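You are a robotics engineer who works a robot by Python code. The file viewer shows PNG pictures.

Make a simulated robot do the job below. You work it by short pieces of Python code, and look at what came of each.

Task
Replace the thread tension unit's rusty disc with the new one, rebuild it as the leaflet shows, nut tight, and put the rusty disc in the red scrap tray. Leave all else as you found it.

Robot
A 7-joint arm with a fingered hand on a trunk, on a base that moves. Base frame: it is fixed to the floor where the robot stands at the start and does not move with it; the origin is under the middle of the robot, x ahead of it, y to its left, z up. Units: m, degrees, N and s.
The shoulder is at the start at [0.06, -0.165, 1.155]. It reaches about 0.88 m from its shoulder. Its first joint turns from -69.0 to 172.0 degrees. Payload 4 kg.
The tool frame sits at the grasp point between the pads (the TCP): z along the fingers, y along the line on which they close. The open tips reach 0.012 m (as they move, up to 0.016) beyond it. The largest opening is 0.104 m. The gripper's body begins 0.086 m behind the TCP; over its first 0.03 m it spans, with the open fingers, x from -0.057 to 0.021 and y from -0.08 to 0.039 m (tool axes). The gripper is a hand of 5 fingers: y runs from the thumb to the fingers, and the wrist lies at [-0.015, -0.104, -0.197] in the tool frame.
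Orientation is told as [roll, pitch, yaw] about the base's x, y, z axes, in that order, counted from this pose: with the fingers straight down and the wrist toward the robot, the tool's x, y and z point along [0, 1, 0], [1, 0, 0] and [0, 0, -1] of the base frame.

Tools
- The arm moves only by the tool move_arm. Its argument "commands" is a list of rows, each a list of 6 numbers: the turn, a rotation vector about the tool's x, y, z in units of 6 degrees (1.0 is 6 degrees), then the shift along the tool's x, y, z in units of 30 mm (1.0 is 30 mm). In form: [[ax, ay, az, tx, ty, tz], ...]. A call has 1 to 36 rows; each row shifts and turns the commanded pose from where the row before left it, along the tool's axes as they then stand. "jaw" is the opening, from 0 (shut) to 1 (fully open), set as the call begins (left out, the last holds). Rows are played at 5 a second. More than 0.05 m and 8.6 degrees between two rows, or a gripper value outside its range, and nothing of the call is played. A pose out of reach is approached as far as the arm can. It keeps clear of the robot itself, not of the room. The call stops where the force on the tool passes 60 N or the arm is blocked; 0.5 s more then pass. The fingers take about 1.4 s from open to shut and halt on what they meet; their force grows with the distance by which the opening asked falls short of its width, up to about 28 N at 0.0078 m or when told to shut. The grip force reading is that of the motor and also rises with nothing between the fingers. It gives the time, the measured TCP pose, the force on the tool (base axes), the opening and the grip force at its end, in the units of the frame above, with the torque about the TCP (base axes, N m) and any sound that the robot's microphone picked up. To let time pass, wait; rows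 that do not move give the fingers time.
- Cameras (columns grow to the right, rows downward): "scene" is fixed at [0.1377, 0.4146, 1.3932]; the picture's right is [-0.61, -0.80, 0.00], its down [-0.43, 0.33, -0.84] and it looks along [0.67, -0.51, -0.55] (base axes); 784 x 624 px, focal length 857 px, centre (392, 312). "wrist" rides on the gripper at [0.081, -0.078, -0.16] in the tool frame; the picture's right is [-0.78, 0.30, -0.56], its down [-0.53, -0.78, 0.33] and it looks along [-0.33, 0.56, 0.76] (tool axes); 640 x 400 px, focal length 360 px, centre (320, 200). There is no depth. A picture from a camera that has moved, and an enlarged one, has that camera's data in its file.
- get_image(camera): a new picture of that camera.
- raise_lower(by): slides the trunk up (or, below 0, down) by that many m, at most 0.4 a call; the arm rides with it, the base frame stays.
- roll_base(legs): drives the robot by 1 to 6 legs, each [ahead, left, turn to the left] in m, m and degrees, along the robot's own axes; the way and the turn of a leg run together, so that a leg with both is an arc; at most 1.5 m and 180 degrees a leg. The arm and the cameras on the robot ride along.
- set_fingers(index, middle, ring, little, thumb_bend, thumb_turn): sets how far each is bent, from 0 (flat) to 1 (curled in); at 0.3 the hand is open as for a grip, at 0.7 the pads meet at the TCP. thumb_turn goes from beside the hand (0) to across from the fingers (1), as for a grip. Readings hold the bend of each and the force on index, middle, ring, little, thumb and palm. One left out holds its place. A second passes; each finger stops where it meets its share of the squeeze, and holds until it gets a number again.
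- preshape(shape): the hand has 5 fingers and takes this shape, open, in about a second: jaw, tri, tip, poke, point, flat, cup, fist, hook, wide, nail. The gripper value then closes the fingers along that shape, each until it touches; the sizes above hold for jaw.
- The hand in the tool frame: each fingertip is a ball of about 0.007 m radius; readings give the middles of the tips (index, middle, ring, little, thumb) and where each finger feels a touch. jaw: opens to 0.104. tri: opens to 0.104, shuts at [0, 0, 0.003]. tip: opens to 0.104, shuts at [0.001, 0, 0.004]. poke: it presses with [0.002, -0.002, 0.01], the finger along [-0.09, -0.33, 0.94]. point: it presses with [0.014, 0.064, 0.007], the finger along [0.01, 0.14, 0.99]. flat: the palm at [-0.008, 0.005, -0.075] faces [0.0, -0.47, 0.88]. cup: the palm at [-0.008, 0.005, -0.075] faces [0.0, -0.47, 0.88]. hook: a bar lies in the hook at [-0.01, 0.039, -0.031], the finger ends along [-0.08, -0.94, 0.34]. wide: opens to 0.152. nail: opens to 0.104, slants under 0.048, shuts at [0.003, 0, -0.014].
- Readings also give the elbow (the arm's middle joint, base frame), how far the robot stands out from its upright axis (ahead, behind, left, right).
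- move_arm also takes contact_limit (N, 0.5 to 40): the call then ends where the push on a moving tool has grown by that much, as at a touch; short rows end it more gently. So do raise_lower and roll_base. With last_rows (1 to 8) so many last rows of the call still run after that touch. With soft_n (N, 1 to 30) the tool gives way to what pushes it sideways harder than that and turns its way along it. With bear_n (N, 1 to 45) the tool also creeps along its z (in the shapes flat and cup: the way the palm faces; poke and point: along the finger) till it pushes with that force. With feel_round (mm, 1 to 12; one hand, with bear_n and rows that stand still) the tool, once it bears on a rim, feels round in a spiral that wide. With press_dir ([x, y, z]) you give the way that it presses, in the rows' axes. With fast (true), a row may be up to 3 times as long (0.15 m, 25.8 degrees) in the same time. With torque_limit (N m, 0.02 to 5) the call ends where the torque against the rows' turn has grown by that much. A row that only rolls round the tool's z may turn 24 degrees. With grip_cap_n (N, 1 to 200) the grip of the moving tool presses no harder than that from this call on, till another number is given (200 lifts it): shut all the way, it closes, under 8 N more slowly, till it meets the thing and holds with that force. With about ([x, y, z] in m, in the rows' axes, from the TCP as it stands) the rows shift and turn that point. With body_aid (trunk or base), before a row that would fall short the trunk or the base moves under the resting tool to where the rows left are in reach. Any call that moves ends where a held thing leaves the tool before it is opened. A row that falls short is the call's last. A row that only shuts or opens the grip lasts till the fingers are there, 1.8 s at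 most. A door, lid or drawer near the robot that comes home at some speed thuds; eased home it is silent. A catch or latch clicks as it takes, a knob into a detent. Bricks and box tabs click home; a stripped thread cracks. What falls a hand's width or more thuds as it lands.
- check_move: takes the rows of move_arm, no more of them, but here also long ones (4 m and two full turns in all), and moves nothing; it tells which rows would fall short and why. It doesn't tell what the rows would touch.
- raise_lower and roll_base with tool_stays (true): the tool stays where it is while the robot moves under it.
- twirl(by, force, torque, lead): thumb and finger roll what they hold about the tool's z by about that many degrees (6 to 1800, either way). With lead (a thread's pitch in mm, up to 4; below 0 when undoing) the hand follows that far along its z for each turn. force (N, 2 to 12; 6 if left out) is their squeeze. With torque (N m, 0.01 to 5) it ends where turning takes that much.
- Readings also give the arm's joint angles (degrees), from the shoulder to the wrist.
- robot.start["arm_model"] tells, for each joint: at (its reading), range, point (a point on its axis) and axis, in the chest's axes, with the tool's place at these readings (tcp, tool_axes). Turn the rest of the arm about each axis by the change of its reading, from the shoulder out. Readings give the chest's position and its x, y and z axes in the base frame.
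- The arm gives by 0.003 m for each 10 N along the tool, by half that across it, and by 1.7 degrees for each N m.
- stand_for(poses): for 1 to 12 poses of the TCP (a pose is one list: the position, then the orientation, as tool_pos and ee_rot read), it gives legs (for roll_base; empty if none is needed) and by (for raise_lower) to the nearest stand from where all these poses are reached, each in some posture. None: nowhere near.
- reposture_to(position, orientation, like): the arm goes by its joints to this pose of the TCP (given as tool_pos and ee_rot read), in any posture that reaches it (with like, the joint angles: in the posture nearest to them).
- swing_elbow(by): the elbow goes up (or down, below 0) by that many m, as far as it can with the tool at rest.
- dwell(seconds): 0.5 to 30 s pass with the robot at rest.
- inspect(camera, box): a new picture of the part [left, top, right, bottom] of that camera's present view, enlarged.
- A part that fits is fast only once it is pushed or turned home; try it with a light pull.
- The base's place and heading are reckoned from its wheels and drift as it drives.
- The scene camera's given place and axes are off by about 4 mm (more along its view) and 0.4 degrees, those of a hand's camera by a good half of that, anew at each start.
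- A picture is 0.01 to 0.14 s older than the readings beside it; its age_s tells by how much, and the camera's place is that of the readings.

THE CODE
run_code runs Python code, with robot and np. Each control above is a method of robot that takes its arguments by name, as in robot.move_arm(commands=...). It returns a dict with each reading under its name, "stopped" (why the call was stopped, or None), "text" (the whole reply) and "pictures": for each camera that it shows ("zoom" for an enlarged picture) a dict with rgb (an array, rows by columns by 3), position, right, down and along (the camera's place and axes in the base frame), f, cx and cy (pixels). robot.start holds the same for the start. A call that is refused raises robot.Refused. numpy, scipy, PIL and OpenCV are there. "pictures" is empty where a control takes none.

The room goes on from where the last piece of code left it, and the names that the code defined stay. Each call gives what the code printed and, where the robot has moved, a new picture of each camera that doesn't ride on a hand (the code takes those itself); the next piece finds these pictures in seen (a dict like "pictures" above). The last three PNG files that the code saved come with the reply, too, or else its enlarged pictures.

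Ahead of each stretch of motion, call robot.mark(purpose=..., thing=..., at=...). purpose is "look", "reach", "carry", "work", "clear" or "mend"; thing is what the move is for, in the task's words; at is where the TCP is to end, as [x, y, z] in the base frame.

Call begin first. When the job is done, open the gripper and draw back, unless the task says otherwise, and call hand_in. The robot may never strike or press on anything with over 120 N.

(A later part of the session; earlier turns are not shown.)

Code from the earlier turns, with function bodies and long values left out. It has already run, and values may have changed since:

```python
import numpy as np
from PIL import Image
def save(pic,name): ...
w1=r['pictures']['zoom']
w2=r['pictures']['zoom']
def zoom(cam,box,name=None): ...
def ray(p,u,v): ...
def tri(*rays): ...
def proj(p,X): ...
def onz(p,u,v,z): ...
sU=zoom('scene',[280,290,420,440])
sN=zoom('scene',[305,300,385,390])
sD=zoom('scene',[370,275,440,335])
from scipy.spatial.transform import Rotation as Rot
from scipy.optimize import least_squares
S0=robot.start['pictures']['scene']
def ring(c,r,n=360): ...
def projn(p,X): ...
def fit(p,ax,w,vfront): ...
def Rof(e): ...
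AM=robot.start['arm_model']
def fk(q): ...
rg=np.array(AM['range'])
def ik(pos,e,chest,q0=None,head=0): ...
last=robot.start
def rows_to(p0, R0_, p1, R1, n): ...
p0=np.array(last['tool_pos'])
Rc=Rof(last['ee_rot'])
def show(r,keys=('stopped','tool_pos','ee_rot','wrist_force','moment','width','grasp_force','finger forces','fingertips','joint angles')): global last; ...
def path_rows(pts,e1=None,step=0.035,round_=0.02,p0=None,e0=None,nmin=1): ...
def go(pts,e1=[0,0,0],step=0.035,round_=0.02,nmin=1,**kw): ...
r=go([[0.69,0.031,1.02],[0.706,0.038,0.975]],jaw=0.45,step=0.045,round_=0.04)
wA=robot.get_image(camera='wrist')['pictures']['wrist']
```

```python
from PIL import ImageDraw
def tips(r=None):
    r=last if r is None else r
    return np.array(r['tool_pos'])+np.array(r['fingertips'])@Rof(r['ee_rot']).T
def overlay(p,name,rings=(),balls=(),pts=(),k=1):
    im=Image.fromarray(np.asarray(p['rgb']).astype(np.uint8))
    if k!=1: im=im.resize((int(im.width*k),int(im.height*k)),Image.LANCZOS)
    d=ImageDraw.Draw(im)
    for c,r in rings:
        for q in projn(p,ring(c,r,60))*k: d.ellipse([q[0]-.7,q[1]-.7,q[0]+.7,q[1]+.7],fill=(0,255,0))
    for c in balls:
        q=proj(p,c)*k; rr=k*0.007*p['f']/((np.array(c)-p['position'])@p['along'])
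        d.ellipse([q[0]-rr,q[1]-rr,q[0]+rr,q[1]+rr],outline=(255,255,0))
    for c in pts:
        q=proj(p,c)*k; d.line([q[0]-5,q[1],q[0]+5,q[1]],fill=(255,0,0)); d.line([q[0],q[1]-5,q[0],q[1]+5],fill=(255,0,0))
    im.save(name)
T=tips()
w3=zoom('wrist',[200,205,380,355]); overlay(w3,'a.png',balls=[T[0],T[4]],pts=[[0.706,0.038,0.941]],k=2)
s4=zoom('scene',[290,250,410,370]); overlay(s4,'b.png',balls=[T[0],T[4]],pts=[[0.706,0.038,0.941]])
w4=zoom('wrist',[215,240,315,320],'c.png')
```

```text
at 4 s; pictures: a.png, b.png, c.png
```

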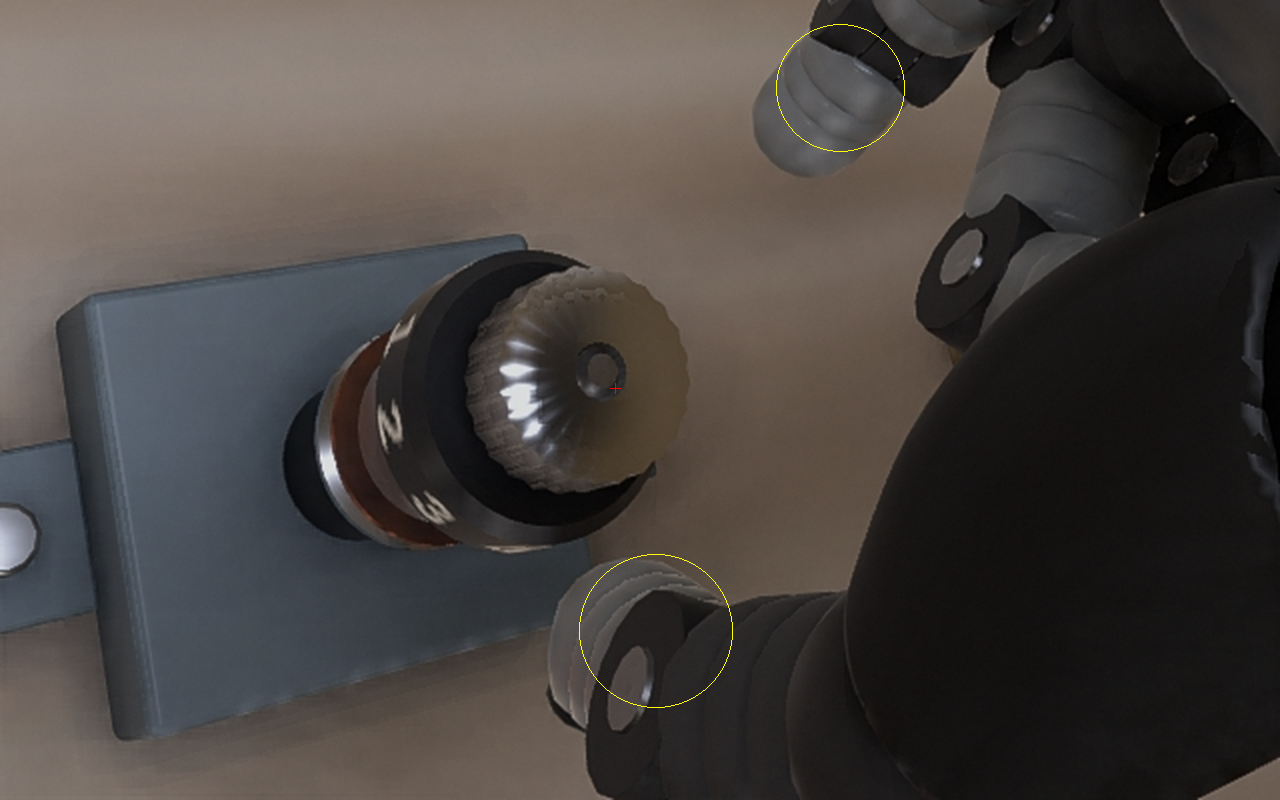

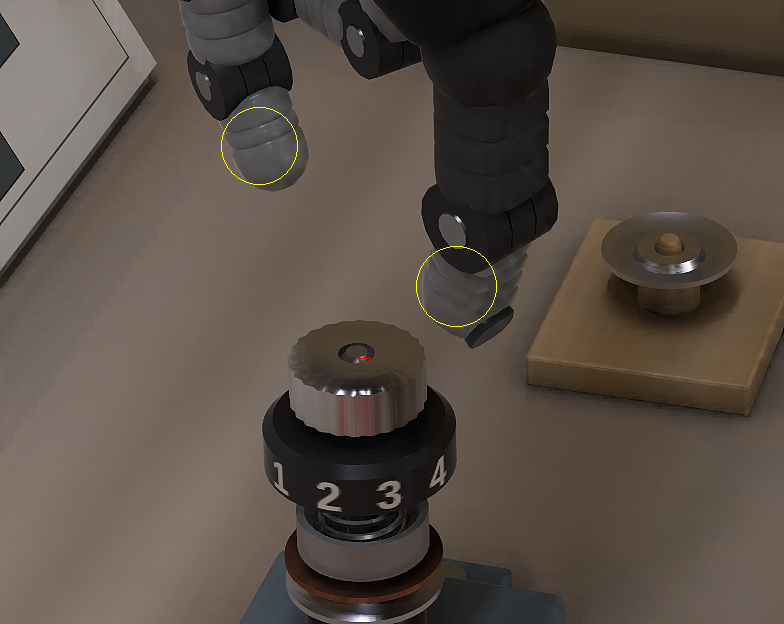

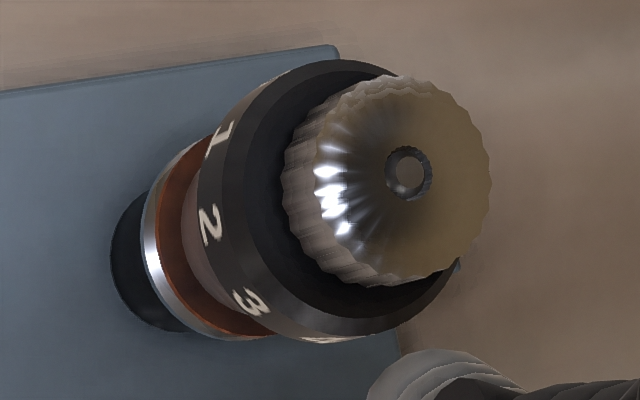

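```python
print(tri(ray(w1,430,95),ray(w4,409,172)))
print(tri(ray(sN,379,123),ray(w4,409,172)))
print(onz(w4,409,172,0.9405))
# fingertip visual centres
print('index',tri(ray(w3,812/2,120/2),ray(s4,270,153)),T[0])
print('thumb',tri(ray(w3,625/2,640/2),ray(s4,460,298)),T[4])
# block corners
print(tri(ray(w1,204,139),ray(w3,95/2,297/2)), tri(ray(w1,232,320),ray(w3,158/2,733/2)))
print(tri(ray(w1,219,347),ray(w3,117/2,738/2)))
print(w4['position'],w4['age_s'])
```

```text
(array([0.71  , 0.0375, 0.9337]), [np.float64(0.00016575609451417421), np.float64(0.00016575609451438498)])
(array([0.7059, 0.0407, 0.9433]), [np.float64(0.0006676396682207873), np.float64(0.0006676396682207578)])
[0.7073 0.0402 0.9405]
index (array([0.7286, 0.0426, 0.9757]), [np.float64(0.00041036360628053865), np.float64(0.00041036360628058304)]) [0.7363 0.0395 0.9725]
thumb (array([0.6728, 0.0405, 0.9719]), [np.float64(0.0006588372981232733), np.float64(0.0006588372981233438)]) [0.6747 0.0391 0.9732]
(array([0.7134, 0.0819, 0.8563]), [np.float64(0.00013646391928335142), np.float64(0.00013646391928336164)]) (array([0.6654, 0.0468, 0.8591]), [np.float64(0.00028391347116035157), np.float64(0.0002839134711602378)])
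(array([0.6655, 0.0464, 0.8415]), [np.float64(0.0004183647715418514), np.float64(0.0004183647715419076)])
[0.6274 0.1207 1.1349] 0.104
at 4 s; pictures: none, as the robot has not moved
```

```python
w5=zoom('wrist',[140,235,300,355]); overlay(w5,'a.png',k=2)
w6=zoom('wrist',[290,160,400,270]); overlay(w6,'b.png',k=2,balls=[T[0]])
s5=zoom('scene',[300,250,390,330]); overlay(s5,'c.png',k=1,balls=[T[0],T[4]])
```

```text
at 4 s; pictures: a.png, b.png, c.png
```

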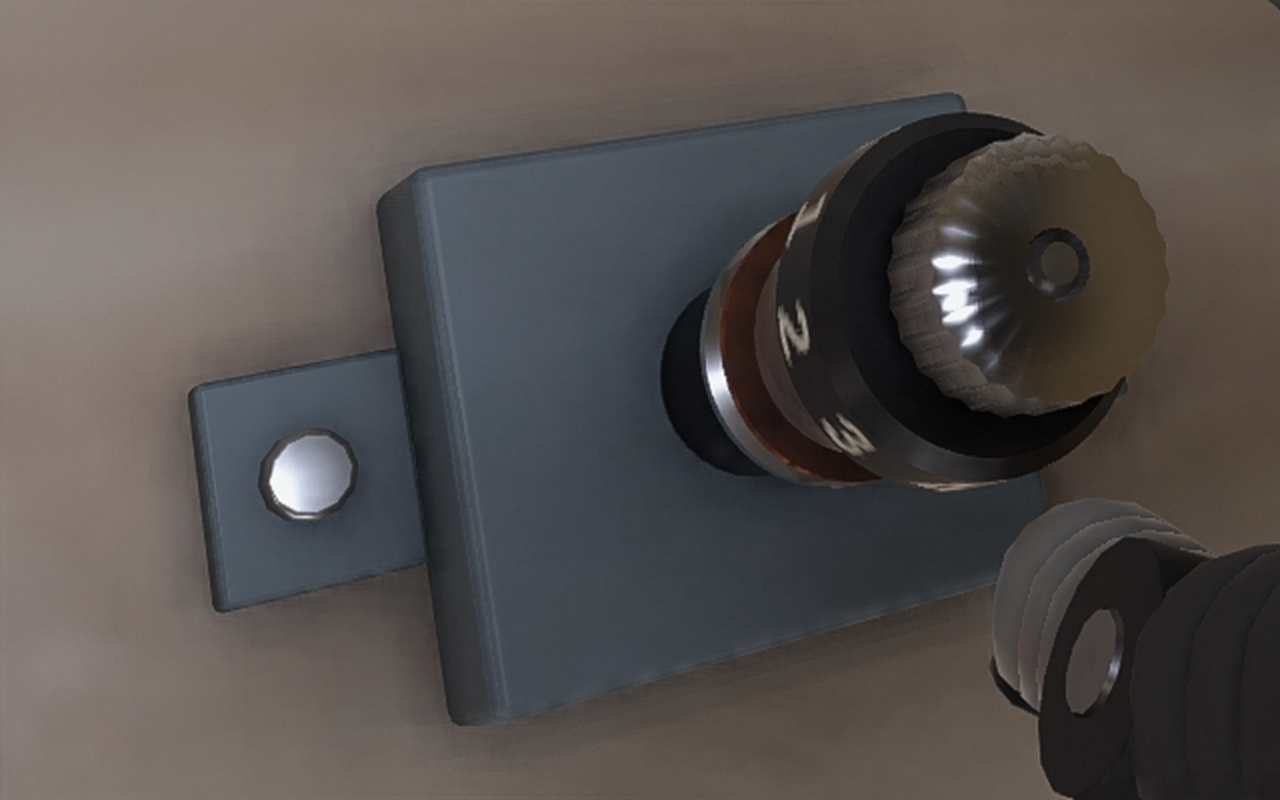

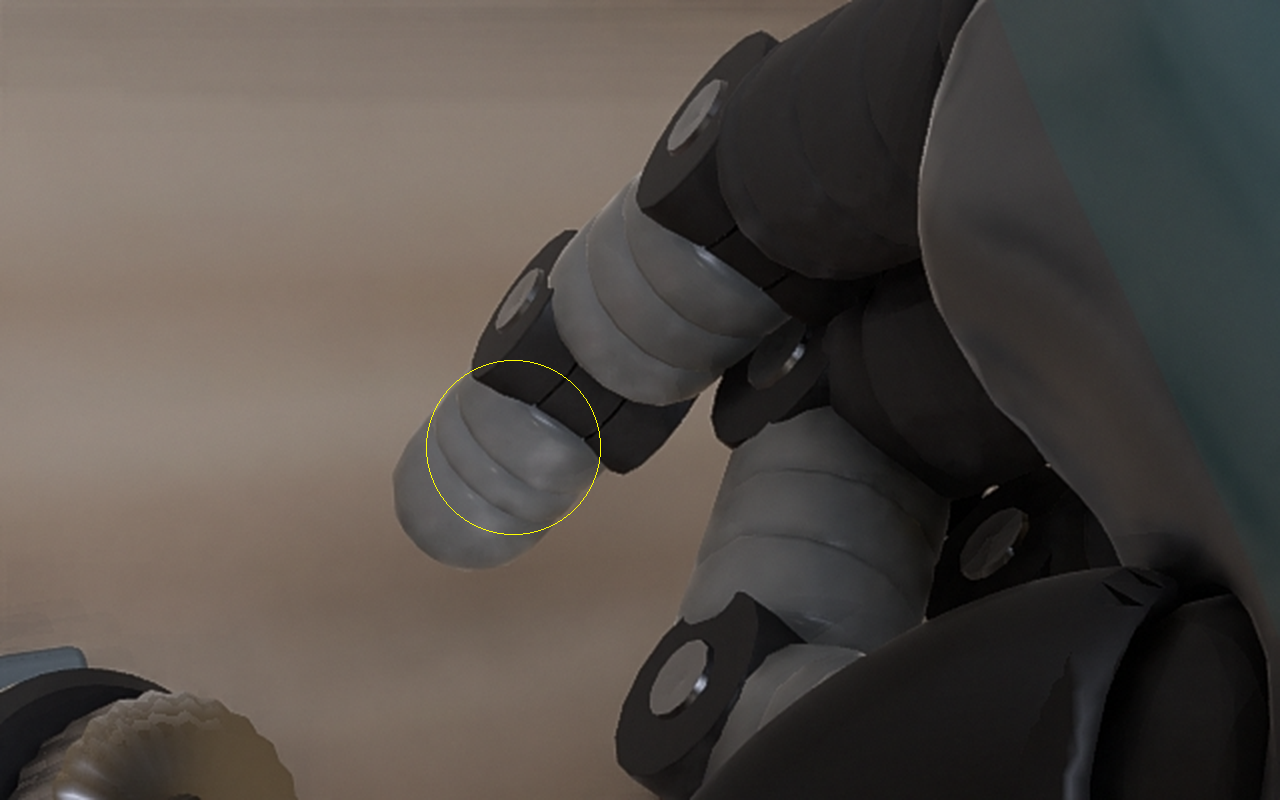

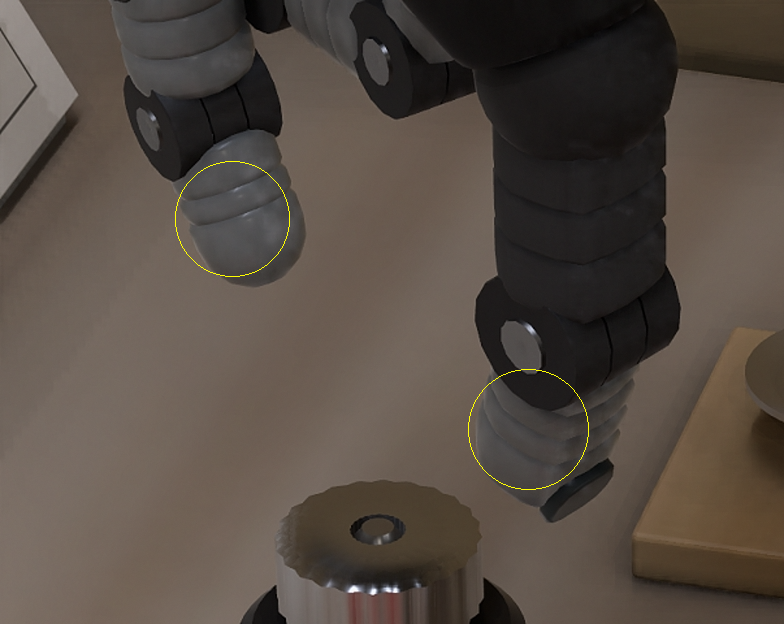

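```python
CP=np.array([0.081,-0.078,-0.16])
def wrist_axes(p):
    # tool axes belonging to a wrist picture
    C=np.c_[p['right'],p['down'],p['along']]; return C@Cw0.T
Cw0=Rof(robot.start['ee_rot']).T@np.c_[w1['right'],w1['down'],w1['along']]
def corr(p,cal,extra=None):
    q=dict(p); C=np.c_[p['right'],p['down'],p['along']]
    sc=np.allclose(p['position'],S0['position'],atol=1e-3)
    x=cal[:6] if sc else cal[6:12]
    if extra is not None: x=x+extra
    q['position']=np.array(p['position'])+C@x[:3]*1e-3
    C=C@Rot.from_rotvec(np.radians(x[3:])).as_matrix()
    q['right'],q['down'],q['along']=C.T
    return q
obs={ # name: list of (pic, view id, u, v, sigma px)
'stud':[(sN,0,379,123,1.5),(w1,1,430,95,1),(w5,2,529.5,132.5,1)],
'screw':[(sU,0,311,526,1),(w1,1,161,239,1),(w5,2,156,236.5,1)],
'c1':[(sU,0,210,437,2),(w1,1,204,139,2),(w5,2,209,85.5,2)],
'c2':[(sU,0,450,482,2),(w1,1,232,320,2),(w5,2,252,358,2)],
'c3':[(sU,0,450,535,2),(w1,1,219,347,2),(w5,2,227.5,362,2)],
'e1':[(sU,0,250,553,2),(w1,1,118,208,2),(w5,2,99,194,2)],
'e2':[(sU,0,349,571,2),(w1,1,128,284,2),(w5,2,112,303.5,2)],
'peg':[(sD,0,375,217,2),(w2,1,350,179,1.5)],
'wd1':[(sD,0,531,516,3),(w2,1,243,296,2)],
'wd2':[(sD,0,91,454,3),(w2,1,198,116,2)],
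'wd3':[(sD,0,226,178,3),(w2,1,382,124,2)],
'wd4':[(sD,0,90,510,3),(w2,1,184,129,2)],
'pinI':[(s5,0,147,130,1.5),(w6,2,259.5,148.5,1)],
'pinT':[(s5,0,520,346,1.5),(w5,2,545,331,1)],
'pinM':[(s5,0,375,62,1.5),(w6,2,339,338,1)],
'tipI':[(s5,0,250,231,4),(w6,2,237,244,3)],
'tipT':[(s5,0,536,443,6),(w5,2,541,294,5)],
}
priors={'tipI':(T[0],0.0012),'tipT':(T[4],0.0012)}
def bundle(obs,priors,nv,extra_res=None):
    names=list(obs); X0=np.array([tri(*[ray(o[0],o[2],o[3]) for o in obs[n]])[0] if len(obs[n])>1 else priors[n][0] for n in names])
    def f(x):
        cal=x[:12];ex=x[12:12+6*nv].reshape(nv,6);X=x[12+6*nv:].reshape(-1,3)*1e-3+X0
        res=[cal/np.array([3,3,6,.3,.3,.3,2,2,3,.2,.2,.2]),(ex/np.array([.3,.3,.3,.08,.08,.08])).ravel()]
        for i,n in enumerate(names):
            for p,vi,u,v,s in obs[n]:
                res.append((proj(corr(p,cal,None if vi==0 else ex[vi-1]),X[i])-[u,v])/s)
            if n in priors: res.append((X[i]-priors[n][0])/priors[n][1])
        if extra_res: res.append(extra_res(dict(zip(names,X))))
        return np.concatenate(res)
    s=least_squares(f,np.zeros(12+6*nv+3*len(names)))
    X=s.x[12+6*nv:].reshape(-1,3)*1e-3+X0
    sd=np.sqrt(np.diag(np.linalg.inv(s.jac.T@s.jac)))
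    print('cost',2*s.cost,'n',len(s.fun)-len(s.x)); print('cal',s.x[:12].round(2)); print('ex',s.x[12:12+6*nv].round(2))
    for i,n in enumerate(names): print(n,X[i],sd[12+6*nv+3*i:12+6*nv+3*i+3].round(1))
    return s.x[:12],dict(zip(names,X))
lev=lambda X:np.array([X['c1'][2]-X['c2'][2],X['c3'][2]-X['wd4'][2],X['wd1'][2]-X['wd2'][2],X['wd3'][2]-X['wd2'][2],X['e1'][2]-X['e2'][2]])/0.0006
cal,X=bundle(obs,priors,2,lev)
print(T[0],T[4])
```

```text
cost 23.04318008101699 n 42
cal [-0.83  0.88 -2.95  0.12 -0.01 -0.07  2.76 -1.96 -4.28  0.19  0.03  0.05]
ex [ 0.02 -0.1   0.    0.05 -0.01  0.02  0.05  0.05 -0.04 -0.02  0.01 -0.01]
stud [0.7096 0.0388 0.9418] [1.1 1.  1.2]
screw [0.6813 0.0762 0.8571] [1.2 1.1 1.5]
c1 [0.7126 0.0833 0.8665] [1.2 1.1 1.5]
c2 [0.666  0.0477 0.8664] [1.2 1.1 1.5]
c3 [0.6659 0.0476 0.85  ] [1.2 1.1 1.6]
e1 [0.6848 0.0906 0.8536] [1.2 1.1 1.6]
e2 [0.6661 0.0763 0.8535] [1.2 1.1 1.6]
peg [ 0.7904 -0.0979  0.8747] [1.9 1.5 1.8]
wd1 [ 0.7534 -0.0905  0.8578] [1.8 1.4 1.8]
wd2 [ 0.7923 -0.0603  0.8576] [1.8 1.4 1.8]
wd3 [ 0.8295 -0.1067  0.8575] [2.1 1.5 1.9]
wd4 [ 0.7929 -0.0605  0.8498] [1.7 1.4 1.6]
pinI [0.7443 0.0474 0.9852] [1.3 1.1 1.3]
pinT [0.6656 0.0476 0.9932] [1.  1.  1.2]
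pinM [0.7098 0.0368 1.0066] [1.1 1.  1.2]
tipI [0.7355 0.039  0.9721] [0.9 0.9 1. ]
tipT [0.6751 0.0395 0.9724] [0.9 0.9 1. ]
[0.7363 0.0395 0.9725] [0.6747 0.0391 0.9732]
at 4 s; pictures: none, as the robot has not moved
```

```python
import cv2
A=onz(S0,131,495,.85);B=onz(S0,303,266,.85)
ev=(B-A)/np.linalg.norm(B-A)
o,d=ray(S0,169,46); t=((B-o)@ev)/(d@ev); Ctop=o+t*d; eu=(Ctop-B)/np.linalg.norm(Ctop-B); print(A,B,Ctop)
def rect(p,name,sc=8000):
    n=np.cross(ev,eu); cs=[]
    h,w=p['rgb'].shape[:2]
    src=np.float32([[0,0],[w,0],[w,h],[0,h]])
    for u,v in src:
        o,d=ray(p,u,v); Xp=o+d*((B-o)@n)/(d@n); cs.append([(Xp-B)@ev*sc,-(Xp-B)@eu*sc])
    cs=np.float32(cs); cs-=cs.min(0)
    im=cv2.warpPerspective(np.asarray(p['rgb']).astype(np.uint8),cv2.getPerspectiveTransform(src,cs),tuple(int(x) for x in cs.max(0)),flags=cv2.INTER_CUBIC)
    Image.fromarray(im).save(name)
rect(zoom('scene',[45,120,175,235]),'a.png',6000)
zoom('wrist',[20,10,180,135],'b.png');
```

```text
[0.7049 0.2689 0.85  ] [ 0.9518 -0.0646  0.85  ] [1.0694 0.0225 1.1143]
at 4 s; pictures: a.png, b.png
```

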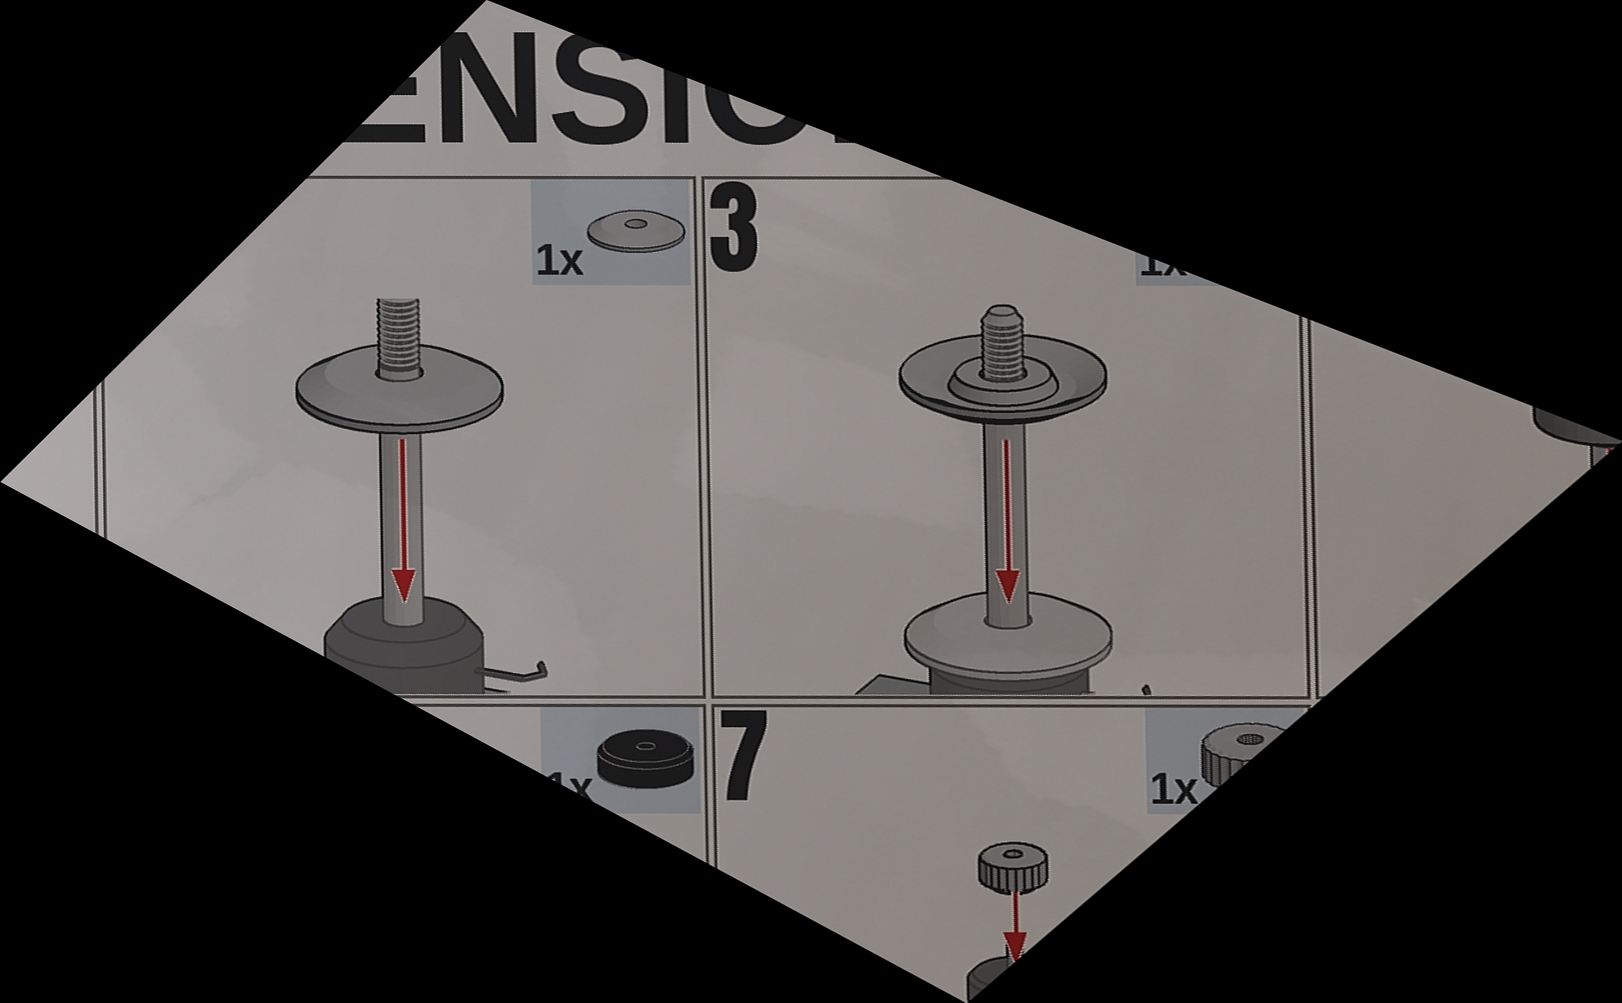

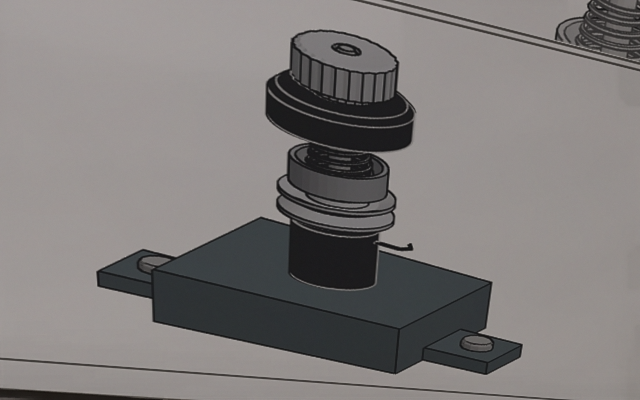

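```python
AX=np.array([0.7096,0.0388])
r=go([[AX[0],AX[1],0.9425]],jaw=0.33,step=0.012)
def W(box,name=None,**kw):
    p=corr(zoom('wrist',box),cal)
    if name: overlay(p,name,**kw)
    return p
def SC(box,name=None,**kw):
    p=corr(zoom('scene',box),cal)
    if name: overlay(p,name,**kw)
    return p
T=tips()
w7=W([245,195,365,300],'a.png',balls=[T[0],T[4]],pts=[[AX[0],AX[1],0.9418]],k=2)
s7=SC([300,285,390,365],'b.png',balls=[T[0],T[4]],pts=[[AX[0],AX[1],0.9418]])
```

```text
time: 5.1
tool_pos: [0.7091, 0.0399, 0.9418]
ee_rot: [0.2, -0.1, 0.0]
wrist_force: [-0.1, -0.4, 0.3]
moment: [0.01, 0.03, 0.01]
width: 0.0349
grasp_force: 0.0
shape: tip
bend: [0.56, 0.93, 0.95, 0.96, 0.57, 1.0]
finger forces: [0.0, 0.0, 0.1, 0.0, 0.0, 0.0]
fingertips: [[0.0, 0.0243, 0.0046], [-0.0085, -0.004, -0.0469], [-0.0258, -0.0068, -0.0555], [-0.0357, -0.0077, -0.0622], [0.0002, -0.0248, 0.0028]]
joint angles: [78.7, 11.5, -72.6, 66.9, -135.8, 76.3, -126.3]
elbow: [0.3925, -0.2148, 1.0956]
joints allow a turn about the tool's z of: [60.0, -30.0]
trunk travel left (down, up): [-0.65, 0.26]
robot x, y, heading: [0.0023, -0.0053, -0.0]
stands out: [0.758, 0.24, 0.24, 0.293]
chest position: [0.0039, -0.0015, 1.1547]
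chest axes: [[1.0, 0.0, -0.0036], [0.0, 1.0, 0.0012], [0.0036, -0.0012, 1.0]]
at 5 s; pictures: scene, a.png, b.png
```

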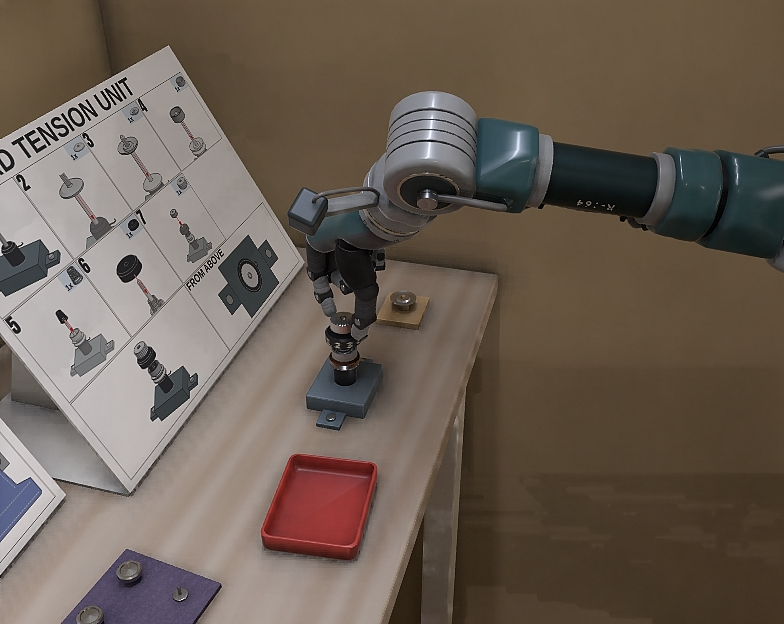

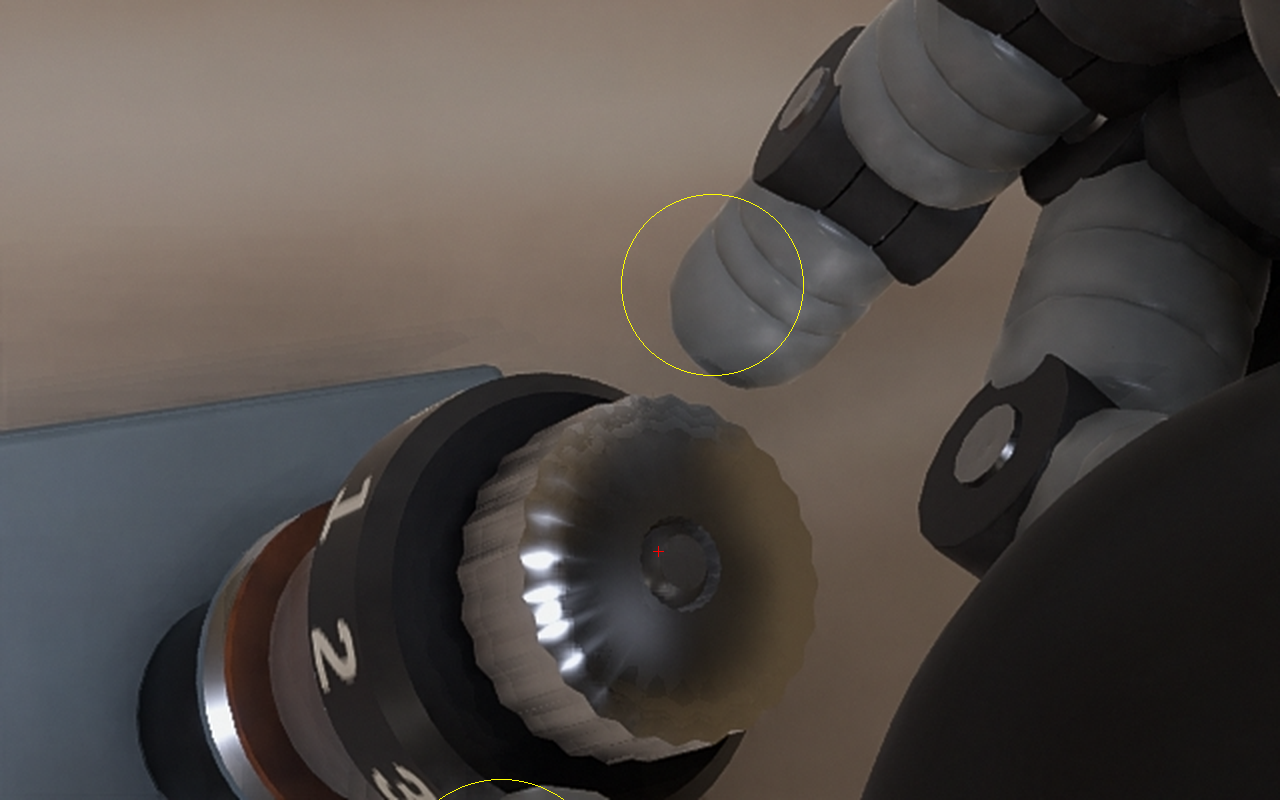

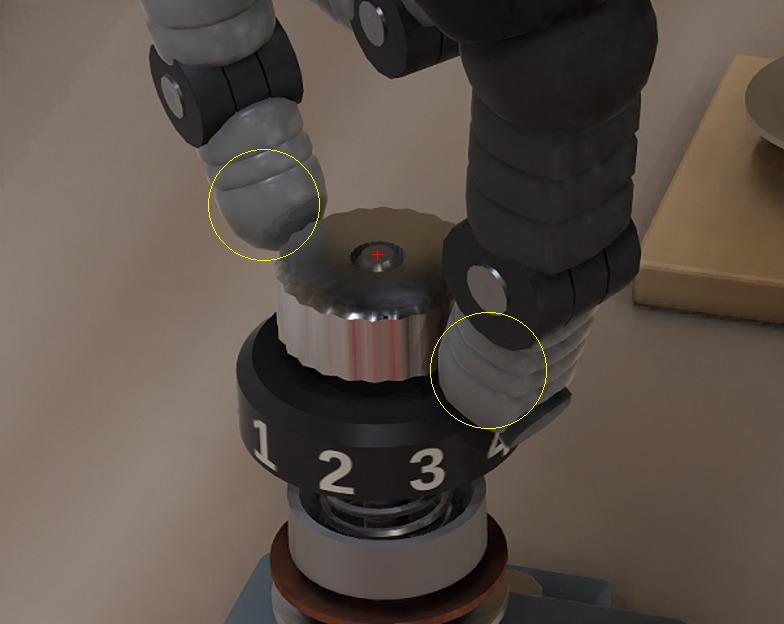

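```python
g=robot.get_image(camera='wrist'); print({k:v for k,v in g.items() if k not in('pictures',)})
p=g['pictures']['wrist']; print({a:b for a,b in p.items() if a!='rgb'})
for p_,tp,e in [(w1,robot.start['tool_pos'],robot.start['ee_rot']),(w4,[0.7057,0.0393,0.9767],[-0.2,0.1,0]),(p,last['tool_pos'],last['ee_rot'])]:
    R=Rof(e); print(R.T@(p_['position']-np.array(tp)), R.T@p_['right'],R.T@p_['along'])
T2=np.array([[0.7363,0.0395,0.9725],[0.6747,0.0391,0.9732]])
overlay(corr(w6,cal),'a.png',balls=[T2[0]],k=2)
overlay(corr(w5,cal),'b.png',balls=[T2[1]],k=2,pts=[X['stud']])
```

```text
{'stopped': None, 'text': 'taken', 'taken': ''}
{'position': array([0.6305, 0.1171, 1.1015]), 'right': array([ 0.2956, -0.7788,  0.5533]), 'down': array([-0.7764, -0.5333, -0.3359]), 'along': array([ 0.5567, -0.3302, -0.7623]), 'f': 360.5, 'cx': 320.0, 'cy': 200.0, 'age_s': 0.095}
[ 0.0817 -0.0794 -0.1592] [-0.7741  0.2949 -0.5601] [-0.3368  0.5576  0.7588]
[ 0.0808 -0.0786 -0.1583] [-0.7757  0.2965 -0.557 ] [-0.3334  0.5567  0.7608]
[ 0.0778 -0.0783 -0.1596] [-0.7769  0.2966 -0.5555] [-0.3329  0.5554  0.7621]
at 5 s; pictures: a.png, b.png
```

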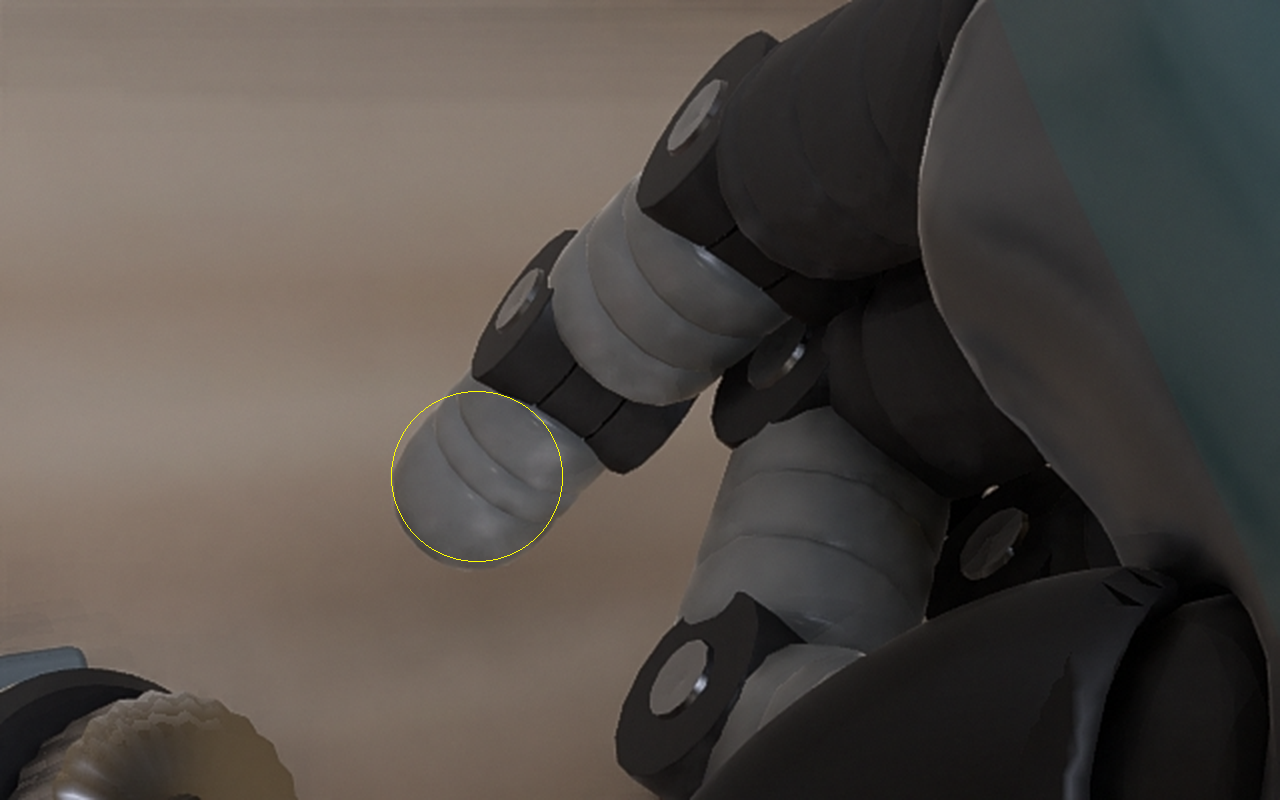

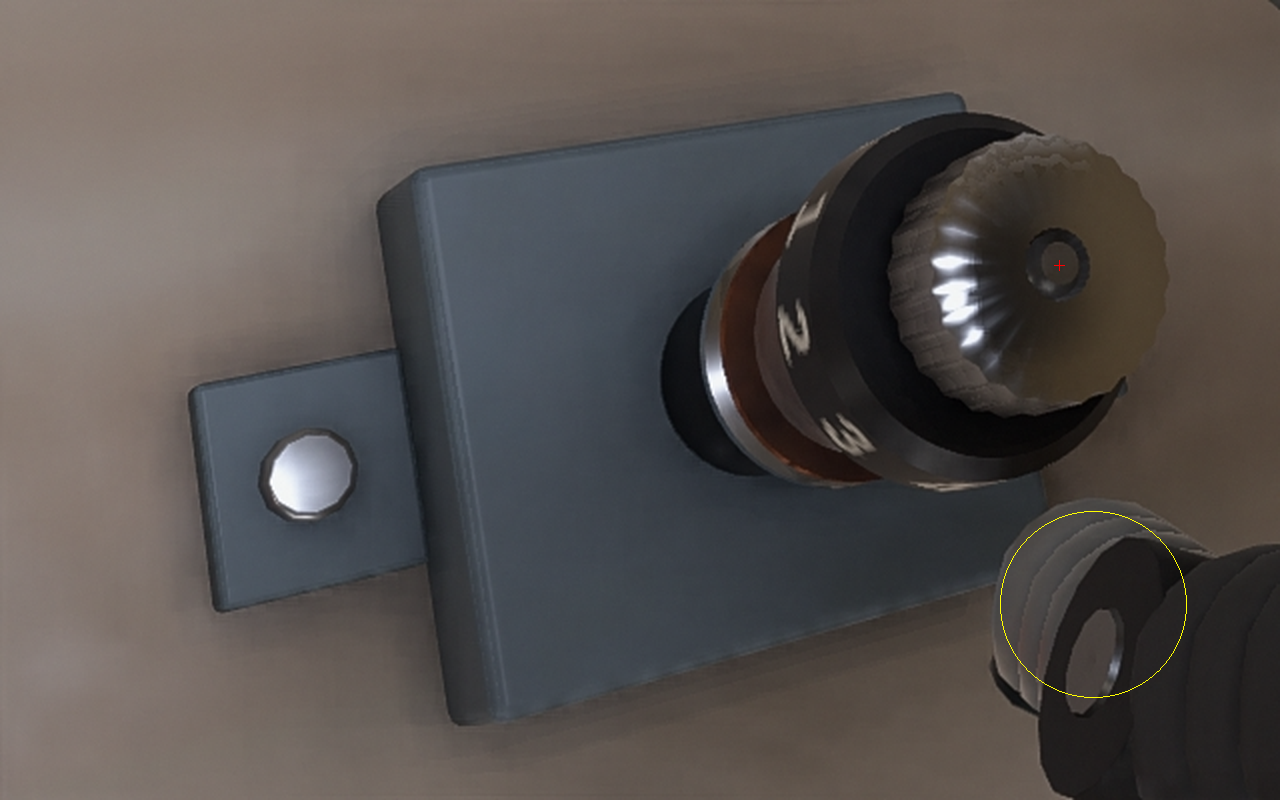

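```python
q=corr(w6,cal); R=Rof([-0.2,0.1,0]); tp=np.array([0.7057,0.0393,0.9767])
WC={'position':R.T@(q['position']-tp),'right':R.T@q['right'],'down':R.T@q['down'],'along':R.T@q['along']}
print(WC)
def wt(p):  # wrist picture with camera in tool frame
    q=dict(p); q.update(WC); return q
ft=np.array(last['fingertips'])
w8=wt(zoom('wrist',[245,205,365,325])); 
for z in (-0.001,0,0.001): print(z,onz(wt(w7),682/2,565/2,z))
overlay(w8,'a.png',balls=[ft[0],ft[4]],pts=[[0,0,0]],k=2)
```

```text
{'position': array([ 0.0812, -0.0786, -0.1638]), 'right': array([-0.7761,  0.2955, -0.5571]), 'down': array([-0.5361, -0.7744,  0.3361]), 'along': array([-0.3321,  0.5595,  0.7594])}
-0.001 [ 0.0007 -0.0004 -0.001 ]
0 [0.0002 0.0001 0.    ]
0.001 [-0.0003  0.0006  0.001 ]
at 5 s; pictures: a.png
```

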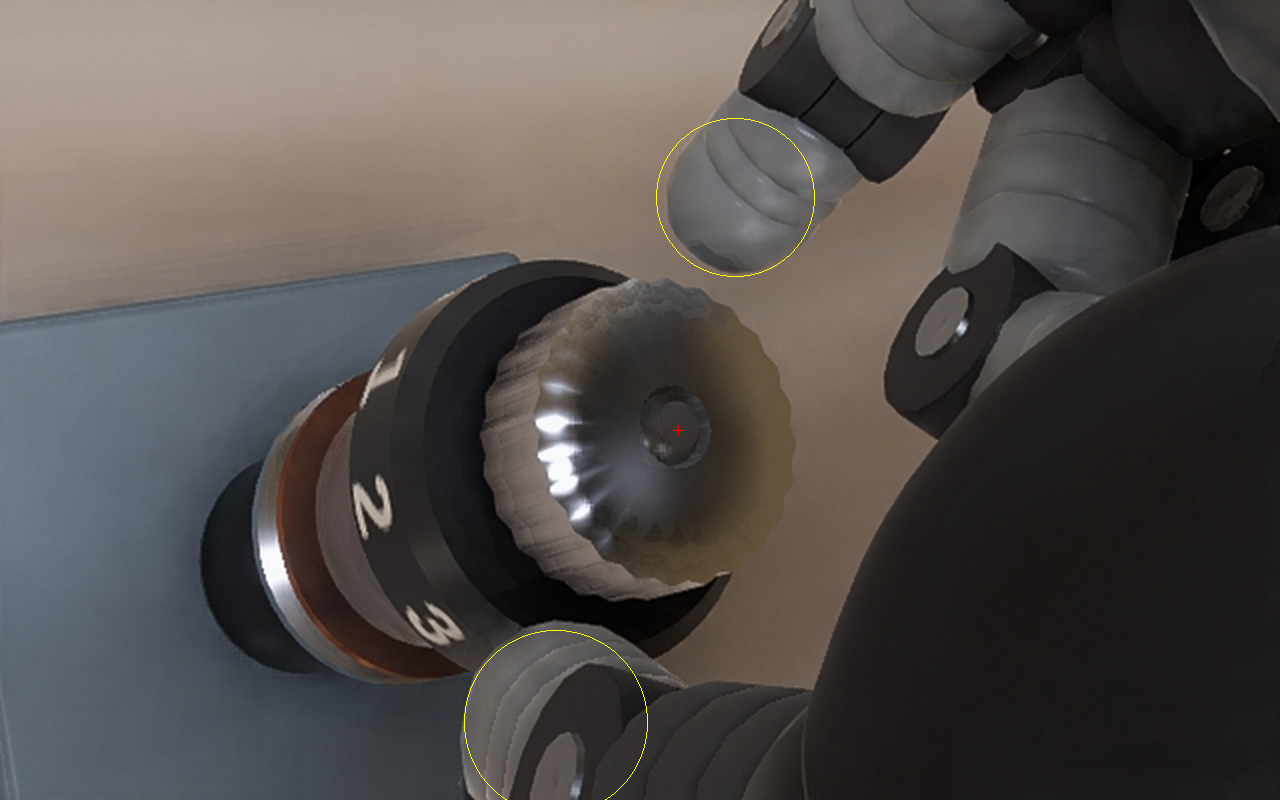

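```python
robot.mark(purpose='work',thing='nut',at=[0.7096,0.0388,0.951])
r=robot.twirl(by=-720,lead=-1.0,force=6); show(r)
ft=np.array(last['fingertips'])
w9=wt(zoom('wrist',[245,205,365,325])); overlay(w9,'a.png',balls=[ft[0],ft[4]],pts=[[0,0,0]],k=2)
T=tips(); s9=SC([300,285,390,365],'b.png',balls=[T[0],T[4]],pts=[[AX[0],AX[1],0.9418]])
```

```text
time: 74.8
tool_pos: [0.713, 0.0351, 0.9446]
ee_rot: [-0.2, -0.2, 9.2]
wrist_force: [-0.6, -0.1, 0.2]
mean force: [0.27, -0.45, 0.25]
moment: [0.0, 0.01, 0.01]
width: 0.0298
grasp_force: 0.1
shape: tip
bend: [0.58, 0.94, 0.95, 0.96, 0.59, 1.0]
finger forces: [0.1, 0.0, 0.0, 0.0, 0.3, 0.0]
fingertips: [[0.0001, 0.0225, 0.0033], [-0.0082, -0.0039, -0.0481], [-0.0258, -0.0068, -0.0555], [-0.0372, -0.0087, -0.062], [-0.0001, -0.0225, 0.0031]]
joint angles: [86.8, 14.6, -86.4, 66.3, -121.2, 64.7, -131.8]
elbow: [0.3951, -0.2336, 1.1357]
trunk travel left (down, up): [-0.65, 0.26]
robot x, y, heading: [0.0023, -0.0053, -0.0]
stands out: [0.759, 0.24, 0.24, 0.303]
chest position: [0.0038, -0.0017, 1.1547]
chest axes: [[1.0, 0.0, -0.0035], [0.0, 1.0, 0.0014], [0.0035, -0.0014, 1.0]]
fingers rolled: -310.0
strokes: 7
at 75 s; pictures: scene, a.png, b.png
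```

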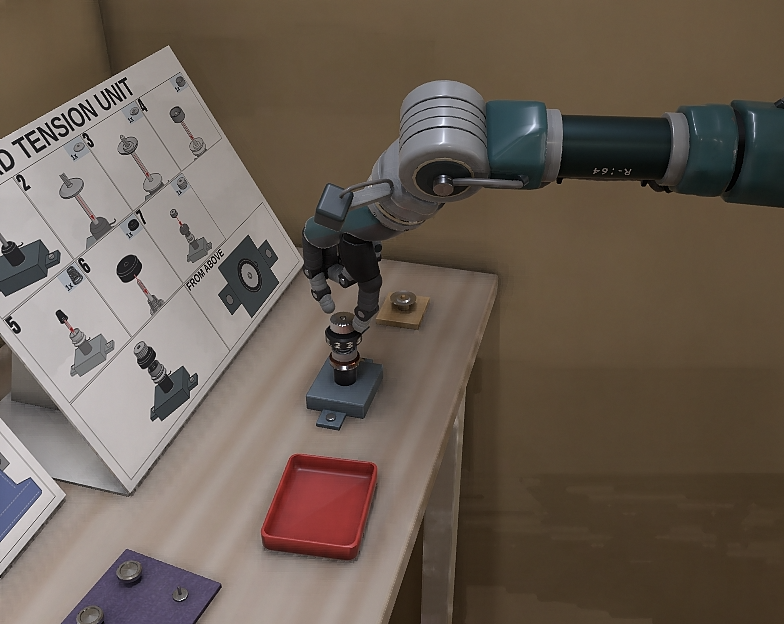

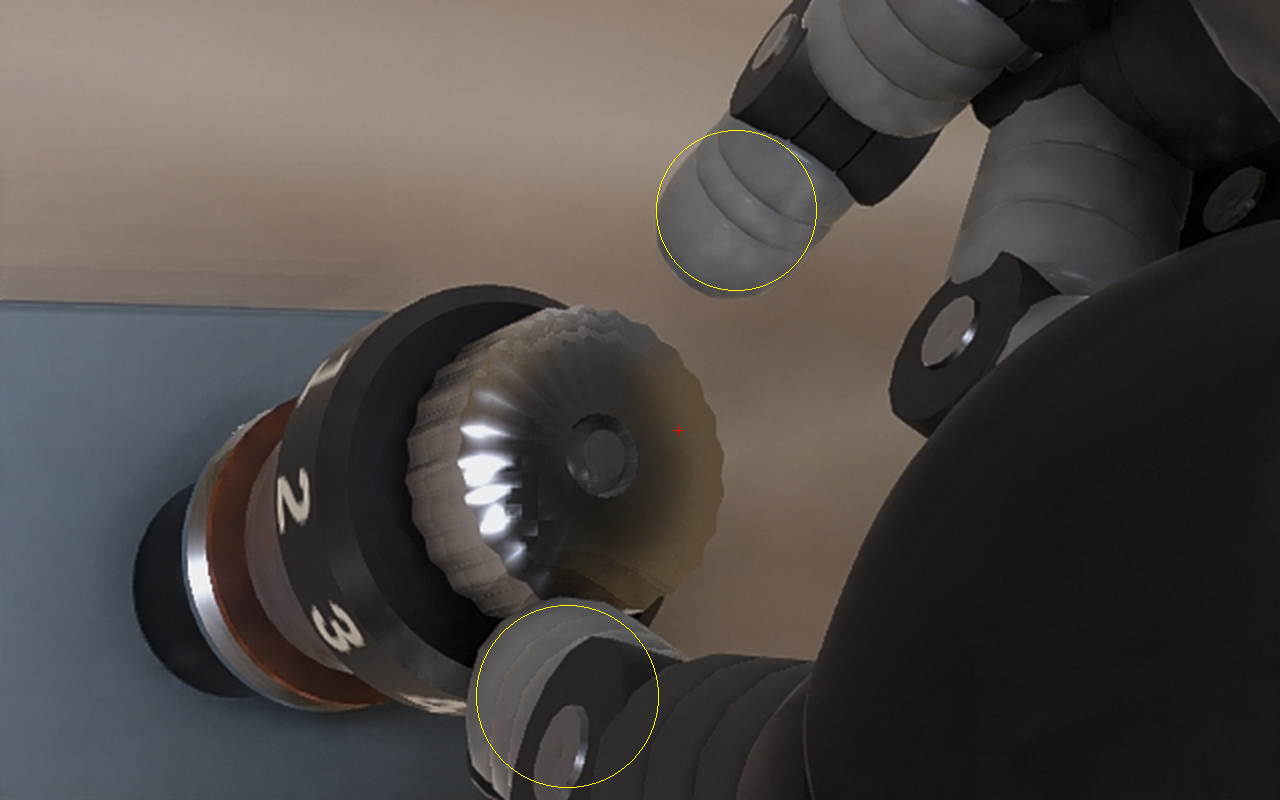

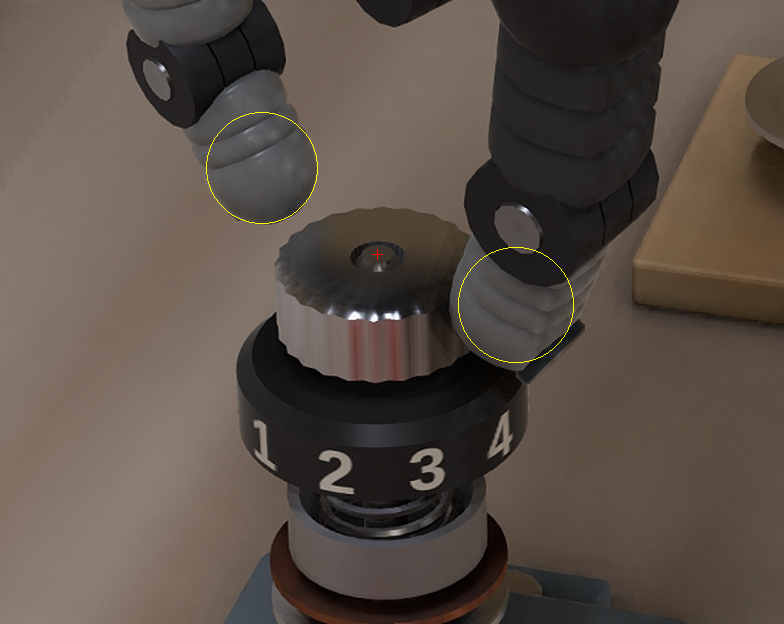

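```python
print({k:v for k,v in r.items() if k not in ('text','pictures')})
a=np.asarray(s7['rgb']).astype(np.uint8)[190:400,260:500]; b=np.asarray(s9['rgb']).astype(np.uint8)[190:400,260:500]
Image.fromarray(np.hstack([a,b])).resize((1440,630),Image.LANCZOS).save('a.png')
```

```text
{'stopped': None, 'time': 74.8, 'tool_pos': [0.713, 0.0351, 0.9446], 'ee_rot': [-0.2, -0.2, 9.2], 'wrist_force': [-0.6, -0.1, 0.2], 'mean force': [0.27, -0.45, 0.25], 'moment': [0.0, 0.01, 0.01], 'width': 0.0298, 'grasp_force': 0.1, 'shape': 'tip', 'bend': [0.58, 0.94, 0.95, 0.96, 0.59, 1.0], 'finger forces': [0.1, 0.0, 0.0, 0.0, 0.3, 0.0], 'fingertips': [[0.0001, 0.0225, 0.0033], [-0.0082, -0.0039, -0.0481], [-0.0258, -0.0068, -0.0555], [-0.0372, -0.0087, -0.062], [-0.0001, -0.0225, 0.0031]], 'joint angles': [86.8, 14.6, -86.4, 66.3, -121.2, 64.7, -131.8], 'elbow': [0.3951, -0.2336, 1.1357], 'trunk travel left (down, up)': [-0.65, 0.26], 'robot x, y, heading': [0.0023, -0.0053, -0.0], 'stands out': [0.759, 0.24, 0.24, 0.303], 'chest position': [0.0038, -0.0017, 1.1547], 'chest axes': [[1.0, 0.0, -0.0035], [0.0, 1.0, 0.0014], [0.0035, -0.0014, 1.0]], 'fingers rolled': -310.0, 'strokes': 7}
at 75 s; pictures: a.png
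```

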